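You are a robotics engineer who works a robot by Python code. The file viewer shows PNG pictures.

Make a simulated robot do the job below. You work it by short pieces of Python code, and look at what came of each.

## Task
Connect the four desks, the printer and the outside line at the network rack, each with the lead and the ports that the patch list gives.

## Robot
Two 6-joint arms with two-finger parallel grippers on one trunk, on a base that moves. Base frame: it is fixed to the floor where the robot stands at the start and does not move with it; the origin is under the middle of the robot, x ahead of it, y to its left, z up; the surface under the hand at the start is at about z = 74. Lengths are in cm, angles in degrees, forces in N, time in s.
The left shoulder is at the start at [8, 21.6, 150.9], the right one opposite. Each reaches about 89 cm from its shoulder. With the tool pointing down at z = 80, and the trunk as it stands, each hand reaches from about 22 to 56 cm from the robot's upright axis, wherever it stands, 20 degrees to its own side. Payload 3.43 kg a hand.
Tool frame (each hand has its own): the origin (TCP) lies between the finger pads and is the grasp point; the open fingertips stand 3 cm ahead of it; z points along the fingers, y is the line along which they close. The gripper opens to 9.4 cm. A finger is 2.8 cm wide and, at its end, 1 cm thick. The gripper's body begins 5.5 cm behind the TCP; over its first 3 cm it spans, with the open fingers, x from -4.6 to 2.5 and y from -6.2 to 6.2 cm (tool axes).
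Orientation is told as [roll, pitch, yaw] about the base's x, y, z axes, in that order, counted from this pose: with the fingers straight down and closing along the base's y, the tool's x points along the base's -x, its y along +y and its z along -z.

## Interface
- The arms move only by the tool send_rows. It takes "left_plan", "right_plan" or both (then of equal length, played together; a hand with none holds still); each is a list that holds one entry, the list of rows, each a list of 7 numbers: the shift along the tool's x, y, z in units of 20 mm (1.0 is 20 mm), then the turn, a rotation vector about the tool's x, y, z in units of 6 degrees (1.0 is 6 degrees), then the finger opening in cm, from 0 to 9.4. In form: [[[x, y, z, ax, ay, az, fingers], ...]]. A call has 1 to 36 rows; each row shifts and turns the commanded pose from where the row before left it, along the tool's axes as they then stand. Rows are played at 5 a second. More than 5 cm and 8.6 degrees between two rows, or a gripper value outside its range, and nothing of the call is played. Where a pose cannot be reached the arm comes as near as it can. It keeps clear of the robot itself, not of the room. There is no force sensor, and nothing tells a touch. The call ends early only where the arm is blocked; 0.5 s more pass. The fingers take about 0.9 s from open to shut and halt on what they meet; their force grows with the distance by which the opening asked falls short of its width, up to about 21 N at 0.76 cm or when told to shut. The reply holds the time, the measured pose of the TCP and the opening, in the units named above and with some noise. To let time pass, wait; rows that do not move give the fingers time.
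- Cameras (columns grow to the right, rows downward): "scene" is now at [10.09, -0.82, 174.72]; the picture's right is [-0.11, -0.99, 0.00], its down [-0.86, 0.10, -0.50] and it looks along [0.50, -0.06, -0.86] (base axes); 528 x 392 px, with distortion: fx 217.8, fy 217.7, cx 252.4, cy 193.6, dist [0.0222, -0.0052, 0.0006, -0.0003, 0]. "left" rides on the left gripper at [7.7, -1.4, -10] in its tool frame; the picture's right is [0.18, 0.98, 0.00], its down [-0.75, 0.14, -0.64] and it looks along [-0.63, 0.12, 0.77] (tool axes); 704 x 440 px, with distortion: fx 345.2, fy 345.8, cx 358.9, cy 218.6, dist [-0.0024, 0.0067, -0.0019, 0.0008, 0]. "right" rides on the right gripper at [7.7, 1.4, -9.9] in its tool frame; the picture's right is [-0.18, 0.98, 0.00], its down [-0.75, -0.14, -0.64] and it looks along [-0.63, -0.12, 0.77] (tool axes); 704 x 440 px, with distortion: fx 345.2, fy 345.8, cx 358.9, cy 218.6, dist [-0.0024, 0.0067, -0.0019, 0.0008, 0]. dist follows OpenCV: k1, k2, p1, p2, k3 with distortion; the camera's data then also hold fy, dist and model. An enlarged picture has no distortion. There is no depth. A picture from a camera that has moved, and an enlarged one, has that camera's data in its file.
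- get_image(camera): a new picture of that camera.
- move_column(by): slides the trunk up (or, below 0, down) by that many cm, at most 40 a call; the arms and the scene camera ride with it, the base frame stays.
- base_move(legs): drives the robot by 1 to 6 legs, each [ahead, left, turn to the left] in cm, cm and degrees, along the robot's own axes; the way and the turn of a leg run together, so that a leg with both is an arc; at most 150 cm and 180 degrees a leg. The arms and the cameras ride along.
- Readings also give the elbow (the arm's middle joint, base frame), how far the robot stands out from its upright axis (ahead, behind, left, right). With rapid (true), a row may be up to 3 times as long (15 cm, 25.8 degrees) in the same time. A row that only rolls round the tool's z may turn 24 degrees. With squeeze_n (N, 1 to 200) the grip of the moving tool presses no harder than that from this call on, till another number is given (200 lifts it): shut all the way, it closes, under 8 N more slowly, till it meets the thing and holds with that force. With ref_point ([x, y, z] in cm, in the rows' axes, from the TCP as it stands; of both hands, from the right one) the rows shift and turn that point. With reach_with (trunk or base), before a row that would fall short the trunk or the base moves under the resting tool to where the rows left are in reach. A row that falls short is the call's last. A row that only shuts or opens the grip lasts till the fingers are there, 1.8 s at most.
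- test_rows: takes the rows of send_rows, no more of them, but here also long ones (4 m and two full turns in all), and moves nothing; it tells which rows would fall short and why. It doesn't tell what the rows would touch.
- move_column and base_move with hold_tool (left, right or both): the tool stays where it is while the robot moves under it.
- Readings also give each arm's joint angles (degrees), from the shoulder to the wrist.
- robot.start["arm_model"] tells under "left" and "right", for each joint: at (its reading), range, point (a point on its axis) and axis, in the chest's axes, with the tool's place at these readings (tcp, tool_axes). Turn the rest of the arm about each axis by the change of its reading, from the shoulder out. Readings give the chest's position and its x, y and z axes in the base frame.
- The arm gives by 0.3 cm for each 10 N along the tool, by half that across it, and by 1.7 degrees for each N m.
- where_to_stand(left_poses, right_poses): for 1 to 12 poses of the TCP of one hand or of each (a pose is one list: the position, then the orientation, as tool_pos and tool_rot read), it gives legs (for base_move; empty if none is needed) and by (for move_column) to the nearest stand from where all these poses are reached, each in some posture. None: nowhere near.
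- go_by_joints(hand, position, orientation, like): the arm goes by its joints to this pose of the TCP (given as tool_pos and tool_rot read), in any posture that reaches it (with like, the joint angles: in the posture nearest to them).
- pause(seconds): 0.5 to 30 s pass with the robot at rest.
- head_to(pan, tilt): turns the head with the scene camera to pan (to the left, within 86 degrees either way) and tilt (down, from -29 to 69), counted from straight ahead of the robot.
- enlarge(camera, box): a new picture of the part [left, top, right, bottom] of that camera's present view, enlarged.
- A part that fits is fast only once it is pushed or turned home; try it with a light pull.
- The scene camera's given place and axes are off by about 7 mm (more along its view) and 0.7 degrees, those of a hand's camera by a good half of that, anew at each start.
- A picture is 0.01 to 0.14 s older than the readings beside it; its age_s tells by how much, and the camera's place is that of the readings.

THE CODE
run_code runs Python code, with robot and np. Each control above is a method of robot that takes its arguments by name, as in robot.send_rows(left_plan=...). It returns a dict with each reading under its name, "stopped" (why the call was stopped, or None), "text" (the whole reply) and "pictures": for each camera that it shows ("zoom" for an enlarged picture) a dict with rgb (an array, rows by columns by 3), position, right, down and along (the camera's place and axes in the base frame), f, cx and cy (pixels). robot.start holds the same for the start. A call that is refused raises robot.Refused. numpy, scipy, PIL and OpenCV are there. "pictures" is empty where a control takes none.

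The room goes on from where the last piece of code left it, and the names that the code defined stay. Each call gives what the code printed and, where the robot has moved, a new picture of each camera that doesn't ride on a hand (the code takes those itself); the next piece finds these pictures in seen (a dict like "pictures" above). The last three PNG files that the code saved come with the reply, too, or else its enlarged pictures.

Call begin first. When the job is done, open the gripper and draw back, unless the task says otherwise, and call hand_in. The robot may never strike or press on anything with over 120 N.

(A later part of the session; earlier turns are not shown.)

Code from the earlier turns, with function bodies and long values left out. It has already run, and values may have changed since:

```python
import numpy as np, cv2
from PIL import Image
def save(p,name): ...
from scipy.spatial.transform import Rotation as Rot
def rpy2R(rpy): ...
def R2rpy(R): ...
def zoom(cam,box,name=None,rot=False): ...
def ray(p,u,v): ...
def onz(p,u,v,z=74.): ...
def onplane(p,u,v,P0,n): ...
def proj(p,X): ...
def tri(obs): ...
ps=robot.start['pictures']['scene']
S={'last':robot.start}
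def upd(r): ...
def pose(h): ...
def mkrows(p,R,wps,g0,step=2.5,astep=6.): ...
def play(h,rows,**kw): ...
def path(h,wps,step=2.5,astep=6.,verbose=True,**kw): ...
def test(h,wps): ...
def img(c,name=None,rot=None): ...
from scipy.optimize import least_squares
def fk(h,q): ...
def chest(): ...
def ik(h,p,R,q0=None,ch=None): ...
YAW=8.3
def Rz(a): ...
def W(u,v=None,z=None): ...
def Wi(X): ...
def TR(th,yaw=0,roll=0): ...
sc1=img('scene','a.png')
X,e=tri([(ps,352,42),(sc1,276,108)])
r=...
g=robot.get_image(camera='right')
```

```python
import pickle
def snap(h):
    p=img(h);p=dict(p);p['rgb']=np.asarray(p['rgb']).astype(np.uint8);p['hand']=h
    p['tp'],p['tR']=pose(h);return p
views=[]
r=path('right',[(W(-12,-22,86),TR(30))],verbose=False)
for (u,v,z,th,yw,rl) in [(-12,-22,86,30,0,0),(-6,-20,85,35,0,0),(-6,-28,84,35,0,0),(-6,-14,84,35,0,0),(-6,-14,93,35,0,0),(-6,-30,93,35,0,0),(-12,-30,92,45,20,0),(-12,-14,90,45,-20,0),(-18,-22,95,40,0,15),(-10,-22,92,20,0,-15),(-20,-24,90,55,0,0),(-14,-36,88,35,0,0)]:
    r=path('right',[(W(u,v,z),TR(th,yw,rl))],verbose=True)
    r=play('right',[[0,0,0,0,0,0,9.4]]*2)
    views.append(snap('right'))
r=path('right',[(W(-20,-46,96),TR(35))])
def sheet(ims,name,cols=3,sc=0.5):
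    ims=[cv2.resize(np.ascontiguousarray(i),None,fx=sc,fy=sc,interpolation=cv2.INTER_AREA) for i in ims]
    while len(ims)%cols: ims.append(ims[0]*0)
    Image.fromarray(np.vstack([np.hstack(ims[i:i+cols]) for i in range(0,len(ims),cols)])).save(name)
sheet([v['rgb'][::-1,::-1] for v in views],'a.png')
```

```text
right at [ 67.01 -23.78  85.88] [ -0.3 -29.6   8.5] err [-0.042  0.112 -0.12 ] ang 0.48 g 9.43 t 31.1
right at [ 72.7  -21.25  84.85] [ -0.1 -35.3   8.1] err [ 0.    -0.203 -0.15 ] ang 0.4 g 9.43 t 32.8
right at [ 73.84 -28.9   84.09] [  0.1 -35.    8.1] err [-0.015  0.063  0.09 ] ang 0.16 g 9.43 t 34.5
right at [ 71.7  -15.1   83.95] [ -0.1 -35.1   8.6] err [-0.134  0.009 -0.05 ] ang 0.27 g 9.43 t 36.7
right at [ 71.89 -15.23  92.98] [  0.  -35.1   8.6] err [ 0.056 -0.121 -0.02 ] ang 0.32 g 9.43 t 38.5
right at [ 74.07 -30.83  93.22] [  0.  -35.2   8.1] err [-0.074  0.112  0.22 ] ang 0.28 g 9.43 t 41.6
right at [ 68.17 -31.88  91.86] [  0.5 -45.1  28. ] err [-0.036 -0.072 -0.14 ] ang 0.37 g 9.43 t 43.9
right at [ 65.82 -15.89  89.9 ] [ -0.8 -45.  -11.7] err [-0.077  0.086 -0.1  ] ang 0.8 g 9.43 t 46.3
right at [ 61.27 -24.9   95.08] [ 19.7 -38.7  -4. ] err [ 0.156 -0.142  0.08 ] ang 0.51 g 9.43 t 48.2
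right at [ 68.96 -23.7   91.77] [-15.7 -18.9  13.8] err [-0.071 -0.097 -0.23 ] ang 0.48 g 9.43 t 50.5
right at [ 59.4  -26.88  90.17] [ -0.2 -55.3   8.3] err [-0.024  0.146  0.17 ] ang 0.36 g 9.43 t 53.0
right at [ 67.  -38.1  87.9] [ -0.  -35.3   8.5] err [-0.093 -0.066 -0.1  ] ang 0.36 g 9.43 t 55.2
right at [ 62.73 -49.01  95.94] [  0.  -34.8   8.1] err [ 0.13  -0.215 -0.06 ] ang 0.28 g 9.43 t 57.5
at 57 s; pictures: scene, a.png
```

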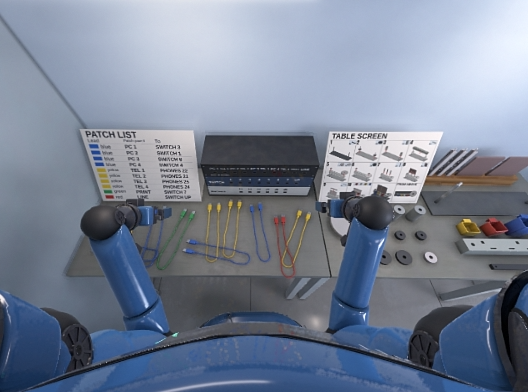

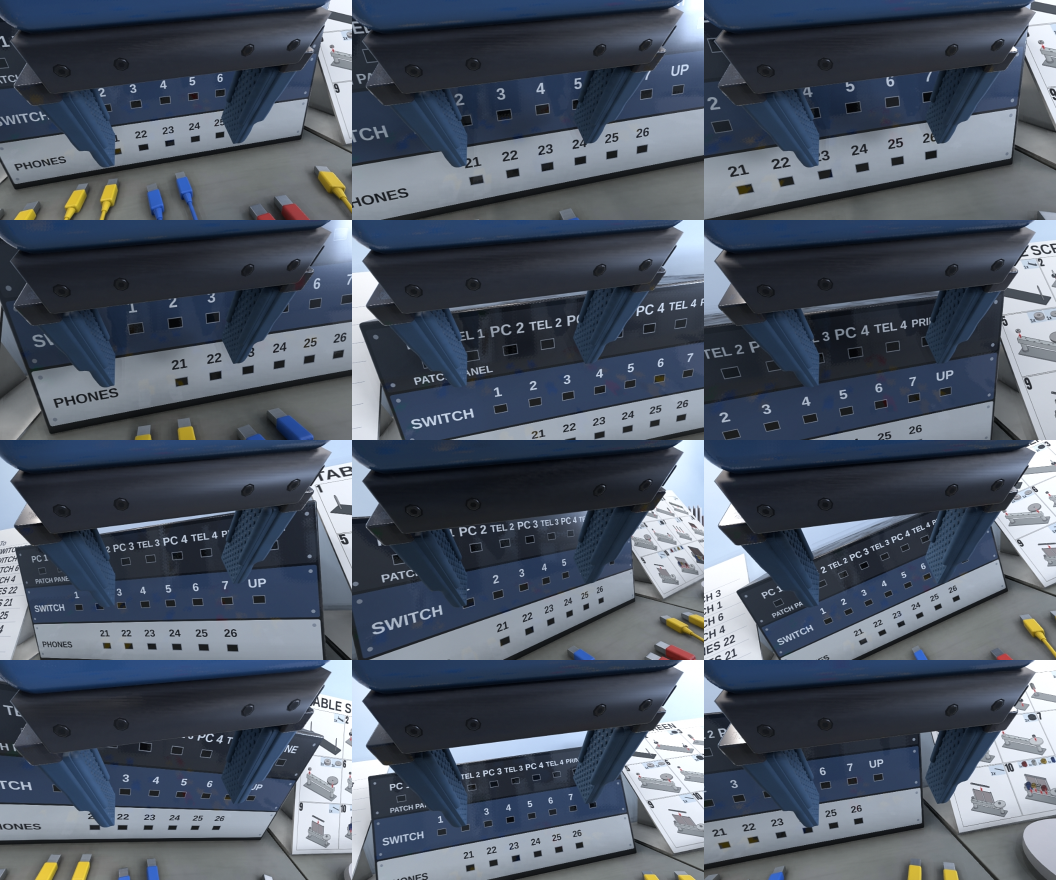

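```python
for (u,v,z,th,yw,rl) in [(-14,-6,92,35,0,0),(-6,-12,93,35,0,0),(-6,-26,93,35,0,0),(-6,-28,84,35,0,0),(-6,-20,85,35,0,0),(-6,-13,84,35,0,0),(-12,-20,86,30,0,0),(-12,-24,92,45,15,0),(-12,-10,90,45,-25,0),(-18,-18,95,40,0,-15),(-10,-18,92,20,0,15),(-20,-16,90,55,0,0)]:
    r=path('left',[(W(u,v,z),TR(th,yw,rl))],verbose=False)
    r=play('left',[[0,0,0,0,0,0,9.4]]*2)
    views.append(snap('left'))
r=path('left',[(W(-22,12,96),TR(35))])
pickle.dump(views,open('views.pkl','wb'))
def rectify(p,O,e1,e2,ext,s):
    # image of the plane O+a*e1+b*e2 ; ext=(a0,a1,b0,b1); a to the right, b downward
    a=np.arange(ext[0],ext[1],1/s)+.5/s;b=np.arange(ext[2],ext[3],1/s)+.5/s
    aa,bb=np.meshgrid(a,b)
    X=np.array(O)+aa[...,None]*np.array(e1)+bb[...,None]*np.array(e2)-np.array(p['position'])
    x=X@np.array(p['right']);y=X@np.array(p['down']);z=X@np.array(p['along']);z=np.maximum(z,1e-3);x=x/z;y=y/z
    if p.get('dist') is not None:
        k1,k2,p1,p2,k3=p['dist'];r2=np.minimum(x*x+y*y,4);k=1+k1*r2+k2*r2*r2
        x,y=x*k+2*p1*x*y+p2*(r2+2*x*x),y*k+p1*(r2+2*y*y)+2*p2*x*y
    return cv2.remap(np.asarray(p['rgb']).astype(np.uint8),(x*p['f']+p['cx']).astype(np.float32),(y*p.get('fy',p['f'])+p['cy']).astype(np.float32),cv2.INTER_LINEAR)
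def rackview(p,ext=(0,44,-95,-73),s=12): return rectify(p,W(0,0,0),-Rz(YAW)[:,1],[0,0,-1.],ext,s)
sheet([rackview(views[i]) for i in [0,1,4,6,10,12,13,16,19,23]],'a.png',2,1)
for v in (views[0],views[5],views[12],views[20]):
    print(v['tR'].T@(v['position']-v['tp']),v['tR'].T@v['right'],v['tR'].T@v['along'])
```

```text
left at [52.03  8.31 96.13] [ -0.2 -35.3   8.5] err [-0.218  0.002  0.13 ] ang 0.35 g 9.4 t 85.1
[ 7.718  1.394 -9.832] [-0.184  0.983  0.   ] [-0.632 -0.118  0.766]
[  7.804   1.307 -10.045] [-0.185  0.983  0.001] [-0.632 -0.12   0.766]
[ 7.764 -1.374 -9.902] [ 0.185  0.983 -0.003] [-0.631  0.121  0.766]
[ 7.723 -1.429 -9.955] [ 0.186  0.983 -0.   ] [-0.631  0.12   0.766]
at 85 s; pictures: scene, a.png
```

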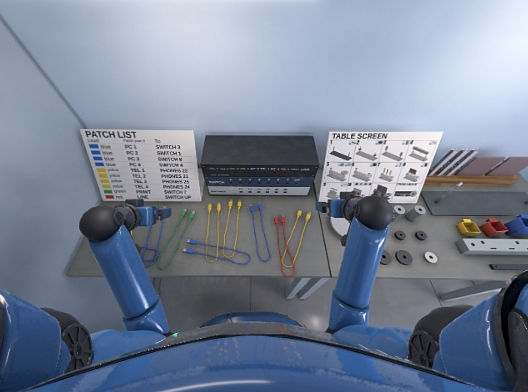

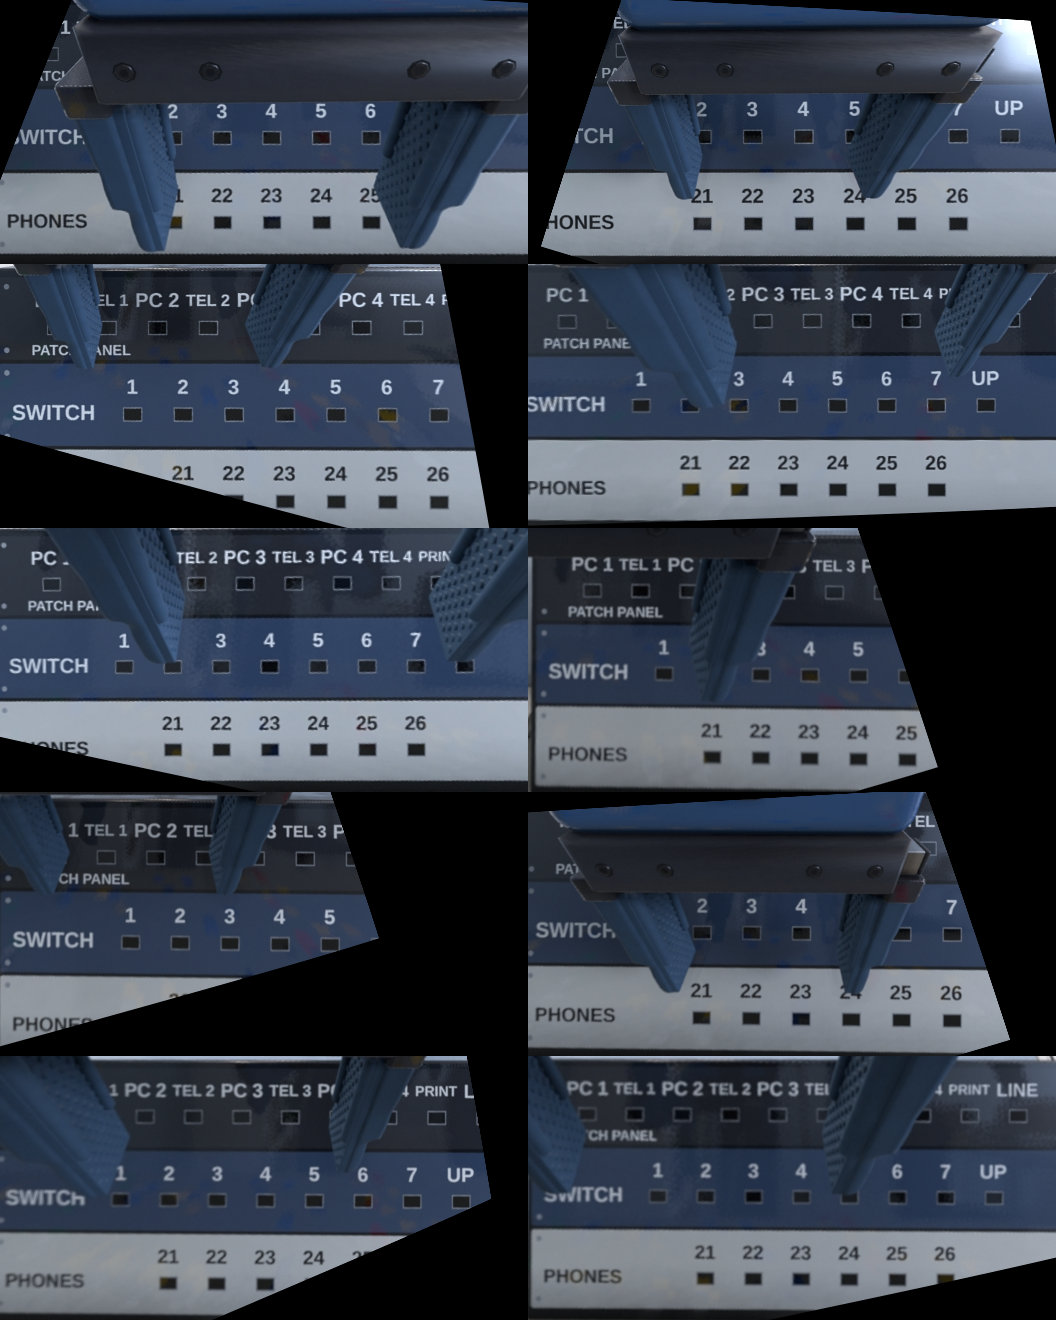

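```python
from scipy import ndimage as ndi
TOP=['PC1','TEL1','PC2','TEL2','PC3','TEL3','PC4','TEL4','PRINT','LINE']
SW=['S1','S2','S3','S4','S5','S6','S7','UP'];PH=['P21','P22','P23','P24','P25','P26']
PIDX={**{n:(i-4.5,0) for i,n in enumerate(TOP)},**{n:(i-3,1) for i,n in enumerate(SW)},**{n:(i-2,2) for i,n in enumerate(PH)}}
def port0(n,rk):
    i,row=PIDX[n]
    return np.array([rk['c'][0],rk['c'][1],0])+Rz(rk['yaw'])@np.array([0,-i*rk['pitch']+rk['dv'][row],rk['z'][row]])
rk=dict(c=W(-2,-21.6,0)[:2],yaw=8.3,pitch=3.8,dv=[0,0,0],z=[90.2,84,77.6])
def findport(p,X,yaw,win=1.0,w=1.30,h=0.90,s=50):
    e1=-Rz(yaw)[:,1];e2=np.array([0,0,-1.])
    ex=w/2+win+.2;ey=h/2+win+.2
    im=rectify(p,X,e1,e2,(-ex,ex,-ey,ey),s).astype(float)
    g=np.sqrt(im.mean(2)+5);g=ndi.gaussian_filter(g,1.2)
    gx=np.gradient(g,axis=1);gy=np.gradient(g,axis=0)
    W_,H_=int(round(w*s/2)),int(round(h*s/2))
    ax=ndi.uniform_filter1d(gx,int(H_*1.6)|1,axis=0);ay=ndi.uniform_filter1d(gy,int(W_*1.6)|1,axis=1)
    L=-np.roll(ax,W_,1);Rr=np.roll(ax,-W_,1);T=-np.roll(ay,H_,0);B=np.roll(ay,-H_,0)
    sc=np.minimum(np.minimum(L,Rr),np.minimum(T,B))+0.1*(L+Rr+T+B)
    m=np.zeros_like(sc,bool);m[H_+8:-H_-8,W_+8:-W_-8]=1;sc[~m]=-9
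    j,i=np.unravel_index(sc.argmax(),sc.shape)
    def pk(a,c):
        k=c-5+int(np.argmax(a[c-5:c+6]));d=a[k-1]-2*a[k]+a[k+1]
        return k+(0.5*(a[k-1]-a[k+1])/d if d<0 else 0),a[k]
    (l,a1),(r_,a2),(t,a3),(b,a4)=pk(-ax[j],i-W_),pk(ax[j],i+W_),pk(-ay[:,i],j-H_),pk(ay[:,i],j+H_)
    a=((l+r_)/2+.5)/s-ex;bb=((t+b)/2+.5)/s-ey
    return X+a*e1+bb*e2,(r_-l)/s,(b-t)/s,min(a1,a2,a3,a4),(a,bb)
for vi in [1,4,16]:
  for n in PIDX:
    X=port0(n,rk);uv=proj(views[vi],X)
    if 20<uv[0]<684 and 15<uv[1]<300:
        o=findport(views[vi],X,rk['yaw']);print(vi,n,np.round(o[1:4],3),np.round(o[4],2))
```

```text
1 S1 [1.312 0.832 0.01 ] [0.07 0.44]
1 S2 [1.137 0.865 0.13 ] [ 1.01 -0.16]
1 S3 [1.259 0.861 0.831] [ 0.92 -0.16]
1 S4 [1.26  0.869 0.952] [ 0.91 -0.18]
1 S5 [1.404 0.857 0.075] [ 0.97 -0.19]
1 S6 [1.231 0.921 0.023] [-0.75  0.38]
1 S7 [1.262 0.872 0.749] [ 0.94 -0.22]
1 UP [1.267 0.866 0.651] [ 0.98 -0.23]
1 P21 [1.275 0.876 0.889] [ 1.   -0.12]
1 P22 [1.271 0.87  1.   ] [ 0.96 -0.12]
1 P23 [1.279 0.874 1.005] [ 0.93 -0.12]
1 P24 [1.286 0.877 0.956] [ 0.93 -0.12]
1 P25 [1.294 0.875 0.967] [ 0.93 -0.12]
1 P26 [1.288 0.881 0.876] [ 0.95 -0.12]
4 PC1 [1.292 1.041 0.002] [-0.23  0.5 ]
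4 TEL1 [1.355 0.863 0.009] [ 1.   -0.24]
4 PC2 [1.243 0.849 0.763] [ 0.99 -0.24]
4 TEL2 [1.251 0.861 0.758] [ 0.96 -0.25]
4 PC3 [1.31  0.847 0.028] [ 0.79 -0.27]
4 TEL3 [ 1.163  0.972 -0.012] [ 0.96 -0.3 ]
4 PC4 [1.253 0.857 0.831] [ 0.91 -0.25]
4 TEL4 [1.246 0.854 0.625] [ 0.92 -0.26]
4 S1 [1.251 0.85  0.91 ] [ 1.05 -0.03]
4 S2 [1.242 0.848 0.835] [ 1.   -0.03]
4 S3 [1.245 0.851 0.913] [ 0.96 -0.02]
4 S4 [1.244 0.851 0.829] [ 0.94 -0.01]
4 S5 [1.249 0.848 0.689] [ 0.91 -0.  ]
4 S6 [1.249 0.845 0.577] [0.93 0.  ]
4 S7 [1.251 0.845 0.671] [0.94 0.01]
4 P24 [1.28  0.867 0.746] [0.94 0.04]
4 P25 [1.283 0.869 0.725] [0.94 0.05]
4 P26 [1.293 0.869 0.723] [0.95 0.07]
16 S1 [1.368 0.837 0.01 ] [-0.96 -0.26]
16 S2 [1.079 0.802 0.028] [0.92 0.12]
16 S3 [1.249 0.804 0.02 ] [0.86 0.15]
16 S4 [1.194 0.8   0.62 ] [1.05 0.18]
16 S5 [1.148 0.96  0.024] [ 0.68 -0.45]
16 S6 [1.073 0.802 0.065] [0.96 0.24]
16 S7 [1.223 0.814 0.758] [0.83 0.27]
16 P21 [1.356 0.823 0.161] [1.18 0.04]
16 P22 [1.209 0.827 0.639] [1.13 0.08]
16 P23 [1.213 0.808 0.717] [1.03 0.13]
16 P24 [1.237 0.83  0.703] [0.94 0.17]
16 P25 [1.246 0.832 0.72 ] [0.87 0.21]
16 P26 [1.252 0.834 0.734] [0.82 0.26]
at 85 s; pictures: none, as the robot has not moved
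```

```python
rk['c']=W(-2,-22.55,0)[:2];rk['z']=[90.35,84.05,77.6]
NOM={}
for h in ['left','right']:
    vs=[v for v in views if v['hand']==h]
    Rs=Rot.from_matrix([v['tR'].T@np.stack([v['right'],v['down'],v['along']],1) for v in vs]).mean().as_matrix()
    ts=np.array([v['tR'].T@(v['position']-v['tp']) for v in vs]);print(h,ts.mean(0),ts.std(0))
    NOM[h]=(ts.mean(0),Rs)
CAL={h:np.zeros(6) for h in NOM}
def camR(p):
    U,_,Vt=np.linalg.svd(np.stack([p['right'],p['down'],p['along']],1));return U@Vt
def withpose(p,t,R):
    q=dict(p);q['position']=t;q['right'],q['down'],q['along']=R[:,0],R[:,1],R[:,2];return q
def corr(v,cal,mode='cam'):
    if mode=='cam': t,R=np.array(v['position']),camR(v)
    else: t,R=v['tp']+v['tR']@NOM[v['hand']][0],v['tR']@NOM[v['hand']][1]
    return withpose(v,t+R@cal[:3],R@Rot.from_rotvec(np.radians(cal[3:])).as_matrix())
def detect(vc,rk,win=1.0,names=None):
    out=[]
    for n in names or PIDX:
        X=port0(n,rk);uv=proj(vc,X)
        if 20<uv[0]<684 and 15<uv[1]<330:
            Y,w,hh,q,_=findport(vc,X,rk['yaw'],win=win,w=1.25,h=.85)
            if q>0.35 and abs(w-1.25)<.1 and abs(hh-.85)<.08: out.append((n,proj(vc,Y)))
    return out
def fitall(obs,mode,rk,CAL):
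    x0=np.r_[CAL['left'],CAL['right'],rk['c'],rk['yaw'],rk['pitch'],rk['dv'][1:],rk['z']]
    def un(x): return {'left':x[:6],'right':x[6:12]},dict(c=x[12:14],yaw=x[14],pitch=x[15],dv=[0,x[16],x[17]],z=x[18:21])
    def f(x):
        C,k=un(x);res=[]
        for v,o in zip(views,obs):
            if not o: continue
            vc=corr(v,C[v['hand']],mode)
            res.append((np.atleast_2d(proj(vc,[port0(n,k) for n,_ in o]))-np.array([uv for _,uv in o])).ravel())
        return np.concatenate(res)
    s=least_squares(f,x0,loss='soft_l1',f_scale=2);C,k=un(s.x)
    print(mode,'rms',np.sqrt(np.mean(s.fun**2)),len(s.fun)//2);print(C,k)
    return C,k
for it in range(2):
    obs=[detect(corr(v,CAL[v['hand']]),rk) for v in views]
    CAL,rk=fitall(obs,'cam',rk,CAL)
C2,rk2=fitall(obs,'tcp',rk,CAL)
print([len(o) for o in obs])
```

```text
left [ 7.777 -1.45  -9.974] [0.058 0.07  0.063]
right [ 7.689  1.448 -9.956] [0.097 0.084 0.069]
cam rms 0.9971268774924714 242
{'left': array([ 0.23 ,  0.118, -0.067, -0.415, -0.385, -0.157]), 'right': array([ 0.222, -0.047,  0.379,  0.042, -0.395,  0.27 ])} {'c': array([ 77.44 , -22.821]), 'yaw': np.float64(7.4285010606667), 'pitch': np.float64(3.8059534053915725), 'dv': [0, np.float64(0.00016138706250948135), np.float64(0.004857654759539245)], 'z': array([90.359, 83.877, 77.382])}
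cam rms 0.9928130758875148 244
{'left': array([ 0.228,  0.121, -0.061, -0.388, -0.387, -0.162]), 'right': array([ 0.217, -0.049,  0.378,  0.042, -0.392,  0.27 ])} {'c': array([ 77.438, -22.825]), 'yaw': np.float64(7.433064859663919), 'pitch': np.float64(3.80560715989097), 'dv': [0, np.float64(-0.00025604330157448133), np.float64(0.0054860973167200865)], 'z': array([90.359, 83.876, 77.379])}
tcp rms 0.9481297130144503 244
{'left': array([ 0.064,  0.35 , -0.05 , -0.219, -0.121, -0.334]), 'right': array([ 0.155,  0.354,  0.423,  0.539, -0.281,  0.135])} {'c': array([ 77.486, -22.865]), 'yaw': np.float64(7.733488941394614), 'pitch': np.float64(3.802801055575469), 'dv': [0, np.float64(-0.00946925450339196), np.float64(-0.0279467402382619)], 'z': array([90.602, 84.076, 77.538])}
[8, 10, 9, 10, 14, 9, 17, 14, 18, 15, 18, 10, 5, 7, 13, 8, 10, 7, 10, 9, 9, 3, 7, 4]
at 85 s; pictures: none, as the robot has not moved
```

```python
def fit2(obs,rk,CAL):
    N=len(views)
    x0=np.r_[CAL['left'],CAL['right'],rk['c'],rk['yaw'],rk['z'][2],np.zeros(6*N)]
    def un(x): return {'left':x[:6],'right':x[6:12]},dict(c=x[12:14],yaw=x[14],pitch=3.8,dv=[0,0,0],z=[x[15]+13,x[15]+6.5,x[15]])
    def f(x,det=False):
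        C,k=un(x);res=[];D=[]
        for i,(v,o) in enumerate(zip(views,obs)):
            d=x[16+6*i:22+6*i];h=v['hand']
            tp=v['tp']+d[:3];tR=Rot.from_rotvec(np.radians(d[3:])).as_matrix()@v['tR']
            w=dict(v);w['tp']=tp;w['tR']=tR
            vc=corr(w,C[h],'tcp');vn=corr(w,np.zeros(6),'tcp')
            e=(np.atleast_2d(proj(vc,[port0(n,k) for n,_ in o]))-np.array([uv for _,uv in o])).ravel()
            dc=vn['position']-v['position'];dr=np.degrees(Rot.from_matrix(camR(vn)@camR(v).T).as_rotvec())
            res+=[e/0.2,d[:3]/0.06,d[3:]/0.15,dc/0.06,dr/0.15];D.append((np.sqrt(np.mean(e**2)),d,dc,dr))
        return D if det else np.concatenate(res)
    s=least_squares(f,x0);C,k=un(s.x)
    J=s.jac;sd=np.sqrt(np.diag(np.linalg.inv(J.T@J)))[:16];print(sd)
    return C,k,f(s.x,True)
CAL3,rk3,D=fit2(obs,rk,CAL)
print(CAL3,rk3)
for d in D: print(round(d[0],2),d[1],d[2],d[3])
```

```text
[0.066 0.061 0.052 0.047 0.074 0.039 0.065 0.061 0.052 0.041 0.073 0.036 0.051 0.057 0.071 0.059]
{'left': array([ 0.162,  0.311, -0.031, -0.198, -0.295, -0.228]), 'right': array([ 0.134,  0.132,  0.369,  0.163, -0.223,  0.29 ])} {'c': array([ 77.454, -22.848]), 'yaw': np.float64(7.592596639090662), 'pitch': 3.8, 'dv': [0, 0, 0], 'z': [np.float64(90.5055814541259), np.float64(84.0055814541259), np.float64(77.5055814541259)]}
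0.06 [-0.015 -0.028 -0.114  0.001  0.035  0.032] [-0.055  0.014  0.014] [ 0.034  0.067 -0.001]
0.04 [ 0.02   0.102  0.074 -0.013 -0.079  0.015] [ 0.003  0.021 -0.097] [0.07  0.119 0.041]
0.03 [-0.027  0.018  0.011  0.041 -0.113  0.028] [0.032 0.018 0.06 ] [-0.068 -0.027  0.067]
0.06 [ 0.068 -0.021  0.141 -0.018 -0.081 -0.027] [ 0.017 -0.039  0.008] [ 0.025 -0.051 -0.062]
0.06 [ 0.001  0.069  0.043  0.011 -0.041 -0.005] [-0.058  0.105  0.128] [-0.019 -0.077  0.002]
0.04 [-0.095 -0.061 -0.052  0.006  0.054  0.028] [ 0.033  0.092 -0.047] [0.049 0.096 0.084]
0.07 [-0.006  0.037  0.003 -0.054  0.032  0.032] [-0.037 -0.059 -0.037] [ 0.022  0.024 -0.042]
0.06 [ 0.034 -0.068 -0.047  0.07   0.013 -0.002] [-0.037 -0.056 -0.05 ] [-0.001  0.003 -0.03 ]
0.02 [-0.056 -0.058 -0.083 -0.022  0.112  0.009] [0.013 0.009 0.022] [ 0.014 -0.037  0.02 ]
0.1 [-0.037 -0.011  0.005 -0.018  0.027 -0.027] [ 0.043 -0.071 -0.002] [ 0.025  0.027 -0.03 ]
0.04 [ 0.022 -0.049 -0.038 -0.015 -0.015  0.018] [0.092 0.049 0.054] [-0.082 -0.099 -0.035]
0.05 [ 0.069  0.08   0.062 -0.007  0.01  -0.077] [-0.05  -0.099 -0.014] [-0.06  -0.047 -0.075]
0.04 [ 0.006  0.096 -0.016  0.014  0.016  0.098] [-0.027 -0.007  0.038] [-0.061  0.02   0.03 ]
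0.06 [-0.043  0.034  0.041  0.012 -0.017 -0.092] [-0.04  -0.063  0.048] [-0.013  0.053 -0.021]
0.06 [ 0.039  0.033 -0.077 -0.008  0.1   -0.075] [-0.026 -0.009 -0.   ] [ 0.047 -0.055 -0.013]
0.04 [-0.004  0.024 -0.022 -0.017  0.122 -0.081] [ 0.072  0.014 -0.07 ] [-0.011 -0.092  0.05 ]
0.07 [ 0.027 -0.004  0.009 -0.089  0.054 -0.04 ] [-0.055  0.066 -0.049] [-0.001  0.007  0.082]
0.06 [ 0.118 -0.071 -0.043  0.049  0.051  0.091] [ 0.033 -0.043 -0.007] [ 0.002  0.053 -0.052]
0.06 [-0.089  0.006  0.019  0.128 -0.106  0.043] [-0.03 -0.01  0.07] [ 0.017 -0.03  -0.157]
0.04 [-0.022 -0.136 -0.038 -0.035 -0.028 -0.136] [-0.019  0.016  0.004] [-0.03   0.067  0.006]
0.07 [ 0.024 -0.003  0.021 -0.066  0.01  -0.026] [-0.03  -0.    -0.004] [ 0.019  0.013 -0.044]
0.1 [-0.059 -0.009  0.078  0.082 -0.028  0.178] [ 0.034  0.061 -0.019] [-0.016 -0.024  0.015]
0.06 [ 0.075  0.017  0.007 -0.035 -0.121 -0.004] [ 0.027 -0.028 -0.032] [0.013 0.007 0.047]
0.04 [-0.038  0.011 -0.012 -0.023  0.008  0.017] [0.055 0.015 0.01 ] [ 0.006 -0.044  0.065]
at 85 s; pictures: none, as the robot has not moved
```

```python
CAL=CAL3;rk=rk3;YAW=float(rk['yaw']);A0=np.array([*rk['c'],0.])
MOUNT={h:(NOM[h][0]+NOM[h][1]@CAL[h][:3],NOM[h][1]@Rot.from_rotvec(np.radians(CAL[h][3:])).as_matrix()) for h in NOM}
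print(MOUNT)
def port(n): return Wi(port0(n,rk))
def toolpose_from(p,h):
    # fuse the tool reading and the camera's given pose
    tp,tR=pose(h)
    R2=camR(p)@NOM[h][1].T;R=Rot.from_matrix([tR,R2]).mean().as_matrix()
    t2=np.array(p['position'])-R@NOM[h][0]
    return (tp+t2)/2,R
def fix(p,h):
    p=dict(p);p['rgb']=np.asarray(p['rgb']).astype(np.uint8);p['hand']=h
    p['tp'],p['tR']=toolpose_from(p,h) if 'base' not in p else p['base']
    return withpose(p,p['tp']+p['tR']@MOUNT[h][0],p['tR']@MOUNT[h][1])
def snap(h,name=None): return fix(img(h,name),h)
def zsnap(h,box,name=None):
    p=zoom(h,box,name,rot=True)
    f=robot.get_image(camera=h)['pictures'][h]
    print('axes diff',np.abs(np.array(p['along'])-f['along']).max(),np.abs(np.array(p['position'])-f['position']).max(),p['f'],p['cx'],p['cy'])
    return fix(p,h)
r=path('right',[(W(-16,-12,88),TR(35),1.4)])
r=path('left',[(W(-16,8,92),TR(35,-60))])
pz=zsnap('right',[280,70,440,230],'a.png')
pl=snap('left','b.png')
```

```text
{'left': (array([  7.592,  -1.25 , -10.198]), array([[ 0.184, -0.751, -0.634],
       [ 0.983,  0.144,  0.115],
       [ 0.005, -0.645,  0.764]])), 'right': (array([ 7.332,  1.518, -9.758]), array([[-0.191, -0.754, -0.628],
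       [ 0.982, -0.147, -0.122],
       [-0.   , -0.64 ,  0.768]]))}
right at [ 63.14 -36.59  88.14] [ -0.4 -35.    7.8] err [-0.04   0.267  0.14 ] ang 0.33 g 1.42 t 86.7
left at [ 60.57 -17.06  91.83] [ -0.2 -34.8 -52.3] err [ 0.033 -0.028 -0.17 ] ang 0.26 g 9.4 t 89.4
axes diff 0.0 0.0 956.0 348.9 409.8
at 89 s; pictures: scene, a.png, b.png
```

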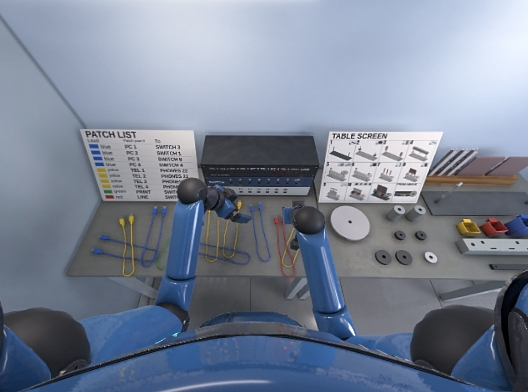

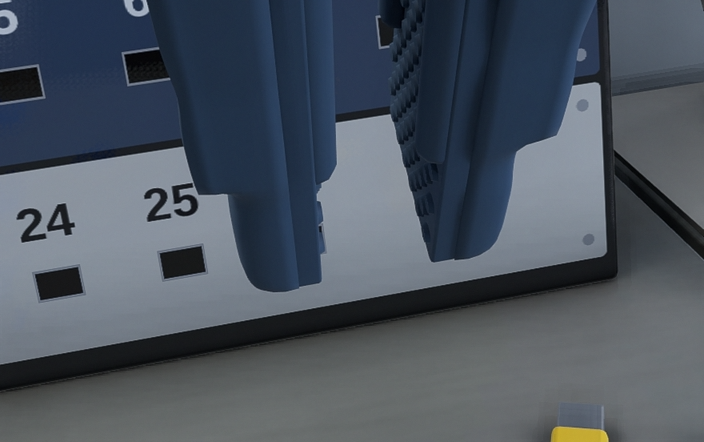

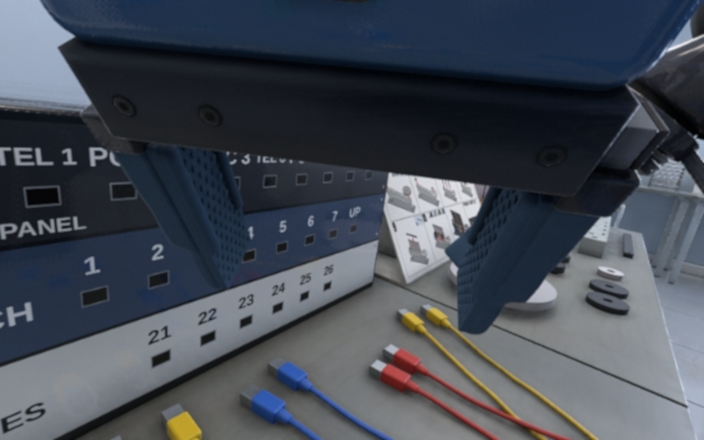

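```python
w=[(W(-22,12,92),TR(35,-80))]
print(test('left',w),ik('left',*w[0])[:2])
r=path('left',w)
pl=snap('left','b.png')
tp,tR=pose('right')
def grid(im,ext,s,step=1,col=(255,255,0)):
    im=im.copy();ov=im.copy()
    for a in np.arange(np.ceil(ext[0]/step)*step,ext[1],step):
        x=int(round((a-ext[0])*s-.5));cv2.line(ov,(x,0),(x,im.shape[0]),col,1);cv2.putText(im,'%g'%a,(x+2,10),0,.35,(255,60,60),1);cv2.putText(ov,'%g'%a,(x+2,10),0,.35,(255,60,60),1)
    for a in np.arange(np.ceil(ext[2]/step)*step,ext[3],step):
        y=int(round((a-ext[2])*s-.5));cv2.line(ov,(0,y),(im.shape[1],y),col,1);cv2.putText(im,'%g'%a,(2,y-2),0,.35,(255,60,60),1);cv2.putText(ov,'%g'%a,(2,y-2),0,.35,(255,60,60),1)
    return cv2.addWeighted(im,.7,ov,.3,0)
ext=(-18,6,-12,6)
im=rectify(pl,tp,Rz(YAW)[:,0],[0,0,-1.],ext,30);Image.fromarray(grid(im,ext,30,2)).save('a.png')
v=corr(views[0],CAL['right'],'tcp');ext=(-3,3,-5,4)
ims=[grid(rectify(v,v['tp']+v['tR'][:,1]*sg*4.715,v['tR'][:,0],v['tR'][:,2],ext,60),ext,60) for sg in (1,-1)]
Image.fromarray(np.hstack(ims)).save('c.png')
```

```text
every row is in reach (array([  -1.651,    1.628,    0.   ,  125.164,   38.015, -113.849,  -59.292]), np.float64(3.632329944504928e-12))
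left at [ 54.04 -13.85  91.91] [  0.6 -35.3 -72.7] err [-0.021  0.01  -0.09 ] ang 0.58 g 9.4 t 90.7
at 91 s; pictures: scene, b.png, a.png, c.png
```

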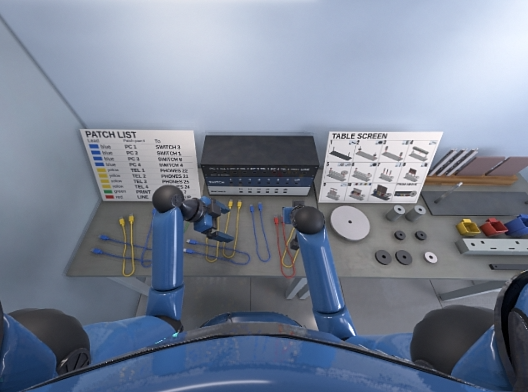

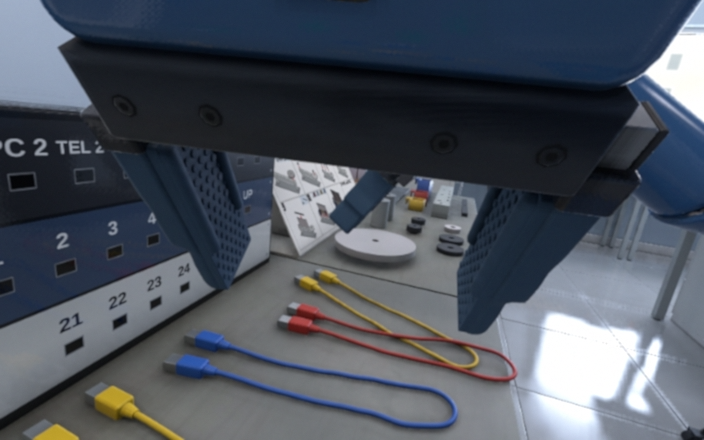

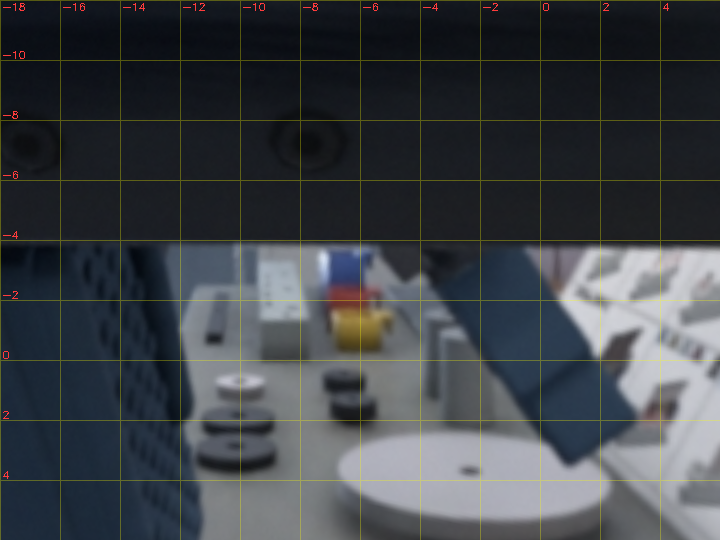

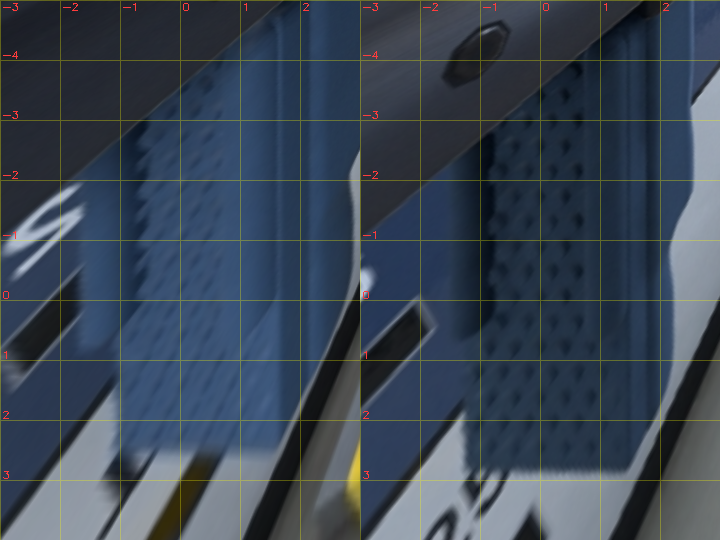

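```python
r=path('right',[(W(-16,-16,84),TR(25),9.4)])
w=[(W(-20,14,92),TR(35,-80)),(W(-20,14,92),TR(52,-70))]
print(test('left',w),ik('left',*w[-1])[:2])
r=path('left',w)
pl=snap('left','b.png')
tp,tR=pose('right')
ext=(-20,8,-20,6)
im=rectify(pl,tp,Rz(YAW)[:,0],[0,0,-1.],ext,25);Image.fromarray(grid(im,ext,25,2)).save('a.png')
p=zoom('scene',[260,170,360,270],'c.png')
```

```text
right at [ 63.68 -40.97  83.9 ] [  0.1 -25.1   7.2] err [-0.028 -0.148 -0.1  ] ang 0.38 g 9.38 t 92.0
every row is in reach (array([  8.644,  -3.121,   0.   , 122.109,  51.853, -99.911, -60.79 ]), np.float64(1.8147685635506697e-10))
left at [ 55.79 -11.58  92.18] [ -0.7 -51.6 -61.9] err [0.01  0.033 0.18 ] ang 0.59 g 9.4 t 93.7
at 94 s; pictures: scene, b.png, a.png, c.png
```

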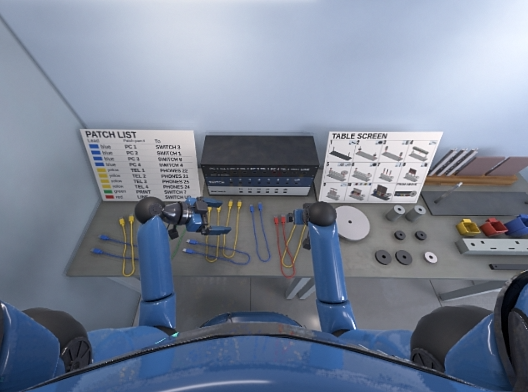

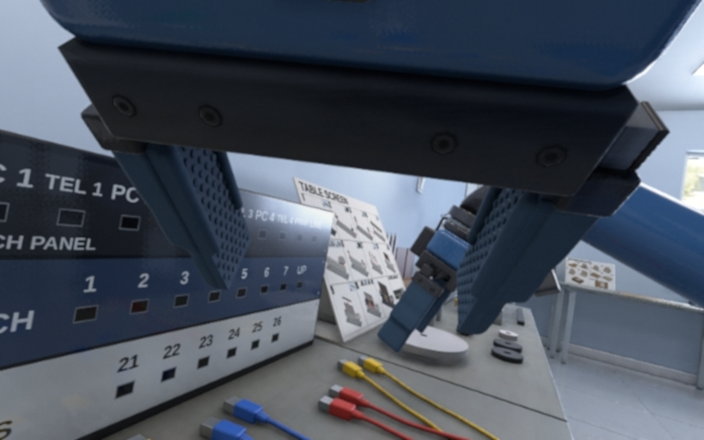

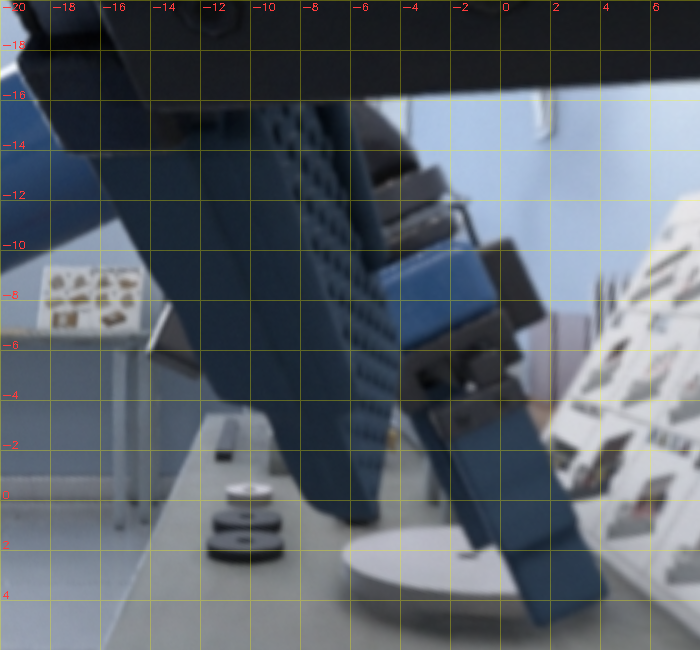

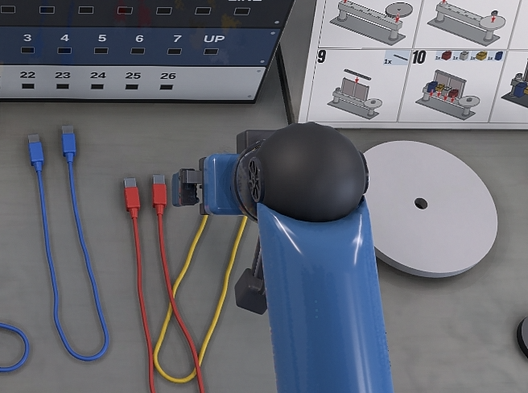

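```python
r=path('left',[(W(-22,20,94),TR(35,-40)),(W(-22,30,96),TR(35,0))])
def zbox(h,X,half=59,name=None):
    f=snap(h);uv=proj(f,X);hw=half;hh=half*440/704
    cx=np.clip(uv[0],hw+1,703-hw);cy=np.clip(uv[1],hh+1,439-hh)
    p=zoom(h,[round(cx-hw),round(cy-hh),round(cx+hw),round(cy+hh)],name,rot=True)
    return fix(p,h),f
v=corr(views[0],CAL['right'],'tcp')
ext=(-22,22,0,14)
def deskview(p,ext,s,z=75.0): return rectify(p,W(0,0,z),-Rz(YAW)[:,1],-Rz(YAW)[:,0],ext,s)
Image.fromarray(grid(deskview(v,ext,24),ext,24,2)).save('a.png')
```

```text
left at [51.66  4.   95.92] [ -0.1 -35.4   7.4] err [-0.023  0.018 -0.08 ] ang 0.48 g 9.4 t 96.6
at 97 s; pictures: scene, a.png
```

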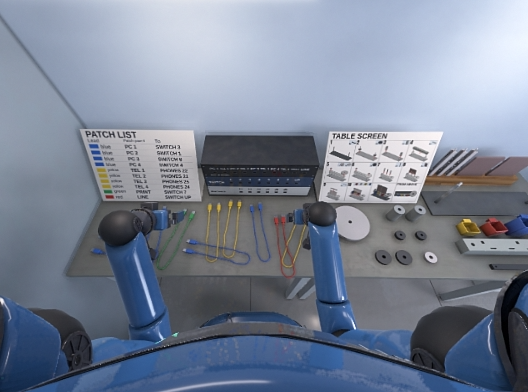

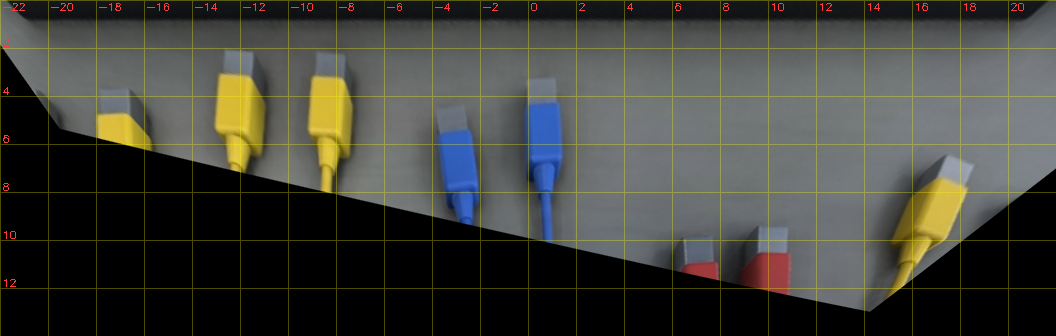

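```python
pv=[]
for (u,v,z,th,yw) in [(-9,-1,80.5,20,0),(-9,-6,80.5,30,45),(-10,3,80,40,-35)]:
    w=[(W(u,v,z),TR(th,yw))];print(ik('right',*w[0])[:2])
    r=path('right',w);play('right',[[0,0,0,0,0,0,9.4]])
    pv.append(zbox('right',W(-5.5,-0.6,74.6),name='abc'[len(pv)]+'.png'))
```

```text
(array([-23.611,  13.652,   0.   ,  92.448,  -8.129, -87.774,  23.422]), np.float64(5.745268548563195e-11))
right at [ 68.41 -24.98  80.65] [ -0.2 -19.9   8. ] err [-0.255  0.048  0.15 ] ang 0.4 g 9.38 t 98.5
(array([ -7.429,   7.595,   0.   ,  97.85 ,  17.627, -81.066, -35.732]), np.float64(1.6727470912721313e-13))
right at [ 69.4  -29.78  80.36] [  0.1 -29.8  52.4] err [ 0.074  0.204 -0.14 ] ang 0.26 g 9.38 t 100.9
(array([-39.282,  16.554,   0.   ,  81.168, -38.477, -86.493,  73.609]), np.float64(1.7310616760094004e-14))
right at [ 67.34 -21.23  80.02] [  0.4 -40.1 -27.4] err [ 0.195 -0.035  0.02 ] ang 0.42 g 9.38 t 104.7
at 105 s; pictures: scene, a.png, b.png, c.png
```

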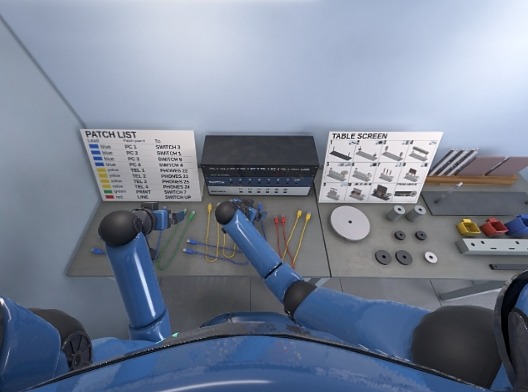

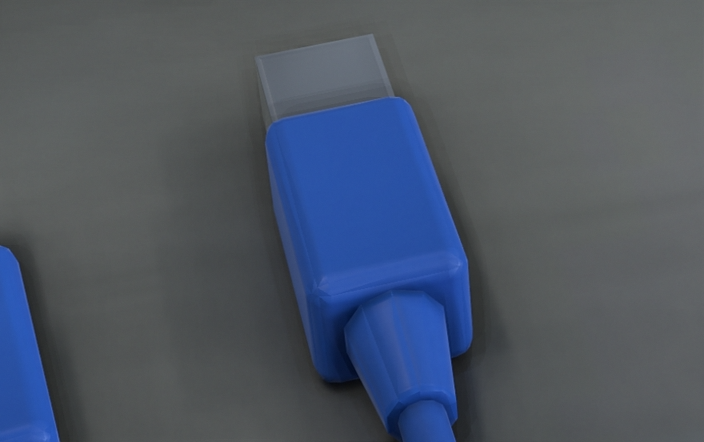

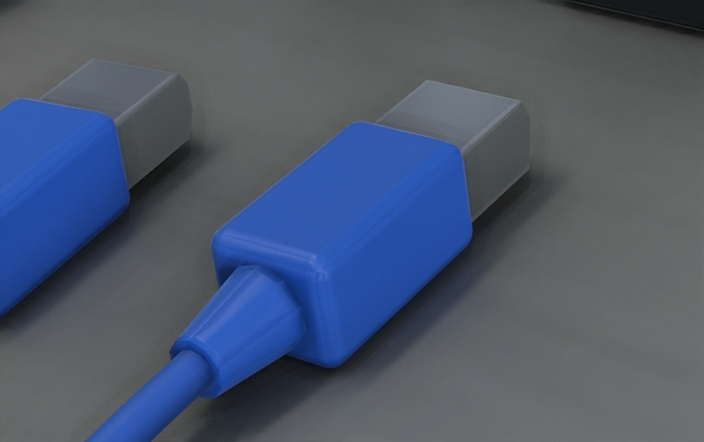

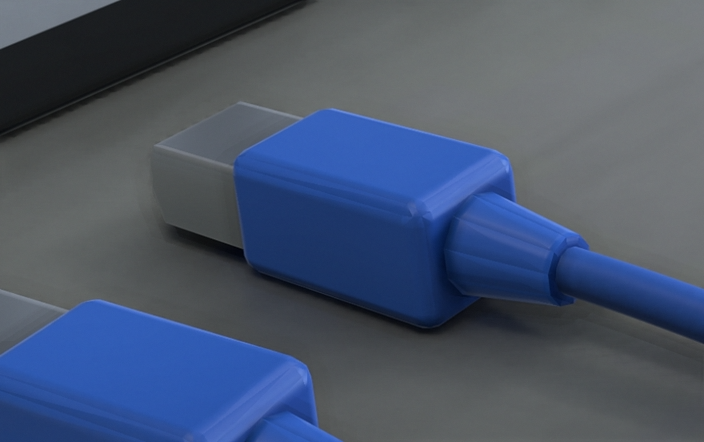

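```python
def refine(f,names=None,verbose=True,win=0.5):
    o=detect(f,rk,win=win,names=names)
    if len(o)==0:
        if verbose: print('no ports'); 
        return f
    h=f['hand']
    def mk(x):
        w=dict(f);w['tp']=f['tp']+x[:3];w['tR']=Rot.from_rotvec(np.radians(x[3:])).as_matrix()@f['tR']
        return withpose(w,w['tp']+w['tR']@MOUNT[h][0],w['tR']@MOUNT[h][1])
    P=[port0(n,rk) for n,_ in o];U=np.array([uv for _,uv in o])
    def fn(x): return np.r_[(np.atleast_2d(proj(mk(x),P))-U).ravel()/0.15,x[:3]/0.06,x[3:]/0.1]
    s=least_squares(fn,np.zeros(6),loss='soft_l1',f_scale=2)
    if verbose: print('refine',[n for n,_ in o],s.x,'rms',round(0.15*np.sqrt(np.mean(s.fun[:-6]**2)),2))
    return mk(s.x)
def like(z,f):
    q=withpose(z,f['position'],camR(f));q['tp'],q['tR']=f['tp'],f['tR'];return q
pv2=[like(z,refine(f)) for z,f in pv]
def ur(p,u,v): return (p['rgb'].shape[1]-1-u,p['rgb'].shape[0]-1-v)
FL,e1=tri([(pv2[0],*ur(pv2[0],256,56)),(pv2[1],*ur(pv2[1],428,80)),(pv2[2],*ur(pv2[2],153,145))])
FR,e2=tri([(pv2[0],*ur(pv2[0],373,34)),(pv2[1],*ur(pv2[1],522,100)),(pv2[2],*ur(pv2[2],240,101))])
print(Wi(FL),Wi(FR),e1,e2,np.linalg.norm(FL-FR))
DIM=dict(a=0.585,b=0.4,Ln=1.1,A=0.7,B=0.57,Lb=2.4,r=0.15,r0=0.45,r1=0.28,Lt=1.2)
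sph=np.array([[np.cos(e)*np.cos(a),np.cos(e)*np.sin(a),np.sin(e)] for e in np.radians([0,22.5,45,67.5,90]) for a in np.radians([0,22.5,45,67.5,90])])
def parts(D):
    sg=np.array([[i,j,k] for i in(-1,1) for j in(-1,1) for k in(-1,1)],float)
    body=np.concatenate([(np.array([D['Lb']/2-D['r'],D['A']-D['r'],D['B']-D['r']])+D['r']*sph)*s for s in sg])-[D['Lb']/2,0,0]
    nose=sg*[D['Ln']/2,D['a'],D['b']]+[D['Ln']/2,0,0]
    an=np.linspace(0,2*np.pi,24,endpoint=False)
    boot=np.concatenate([np.stack([0*an-D['Lb']-dx,r*np.cos(an),r*np.sin(an)],1) for dx,r in [(0,D['r0']),(D['Lt'],D['r1'])]])
    return dict(body=body,nose=nose,boot=boot)
def pproj(p,X):
    X=np.asarray(X)-p['position']
    if p.get('dist') is not None: return proj(p,X+p['position'])
    z=X@p['along'];return np.stack([X@p['right']/z*p['f']+p['cx'],X@p['down']/z*p['f']+p['cy']],-1)
from scipy.spatial import ConvexHull
def hull(p,X):
    uv=pproj(p,X);hv=ConvexHull(uv).vertices;return uv[hv],hv
def drawplug(p,t,R,D=None,im=None):
    im=(p['rgb'].copy() if im is None else im)
    P=parts(D or DIM)
    for k,X in P.items():
        uv,_=hull(p,X@R.T+t);cv2.polylines(im,[np.round(uv*16).astype(np.int32)],True,(255,0,255),1,cv2.LINE_AA,4)
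    D=D or DIM
    uv=pproj(p,np.array([[0,D['a'],D['b']],[D['Ln'],D['a'],D['b']],[D['Ln'],-D['a'],D['b']],[0,-D['a'],D['b']]])@R.T+t)
    cv2.polylines(im,[np.round(uv*16).astype(np.int32)],False,(0,255,0),1,cv2.LINE_AA,4)
    return im
yv=(FL-FR)/np.linalg.norm(FL-FR);yw=np.degrees(np.arctan2(yv[1],yv[0]))-90
Rp=Rz(yw);tpl=(FL+FR)/2-Rp@[DIM['Ln'],0,DIM['b']];print(Wi(tpl),yw-YAW)
sheet([drawplug(p,tpl,Rp)[::-1,::-1] for p in pv2],'a.png',2,1)
```

```text
refine ['P22', 'P23', 'P24', 'P25'] [-0.069  0.036  0.058  0.029 -0.011 -0.006] rms 0.04
refine ['P21', 'P22', 'P23', 'P24', 'P26'] [-0.018  0.047  0.057  0.077 -0.011  0.003] rms 0.06
refine ['P23', 'P24', 'P25', 'P26'] [-0.01   0.034 -0.06  -0.03   0.023  0.009] rms 0.03
[-3.484  0.045 75.033] [-3.425 -1.116 75.036] [0.00794665814278725, 0.012437203418946406, 0.011122826639759388] [0.005488731020234108, 0.0025536758898188996, 0.006558498384503482] 1.162105425128587
[-4.553 -0.591 74.635] 2.883015509013827
at 105 s; pictures: a.png
```

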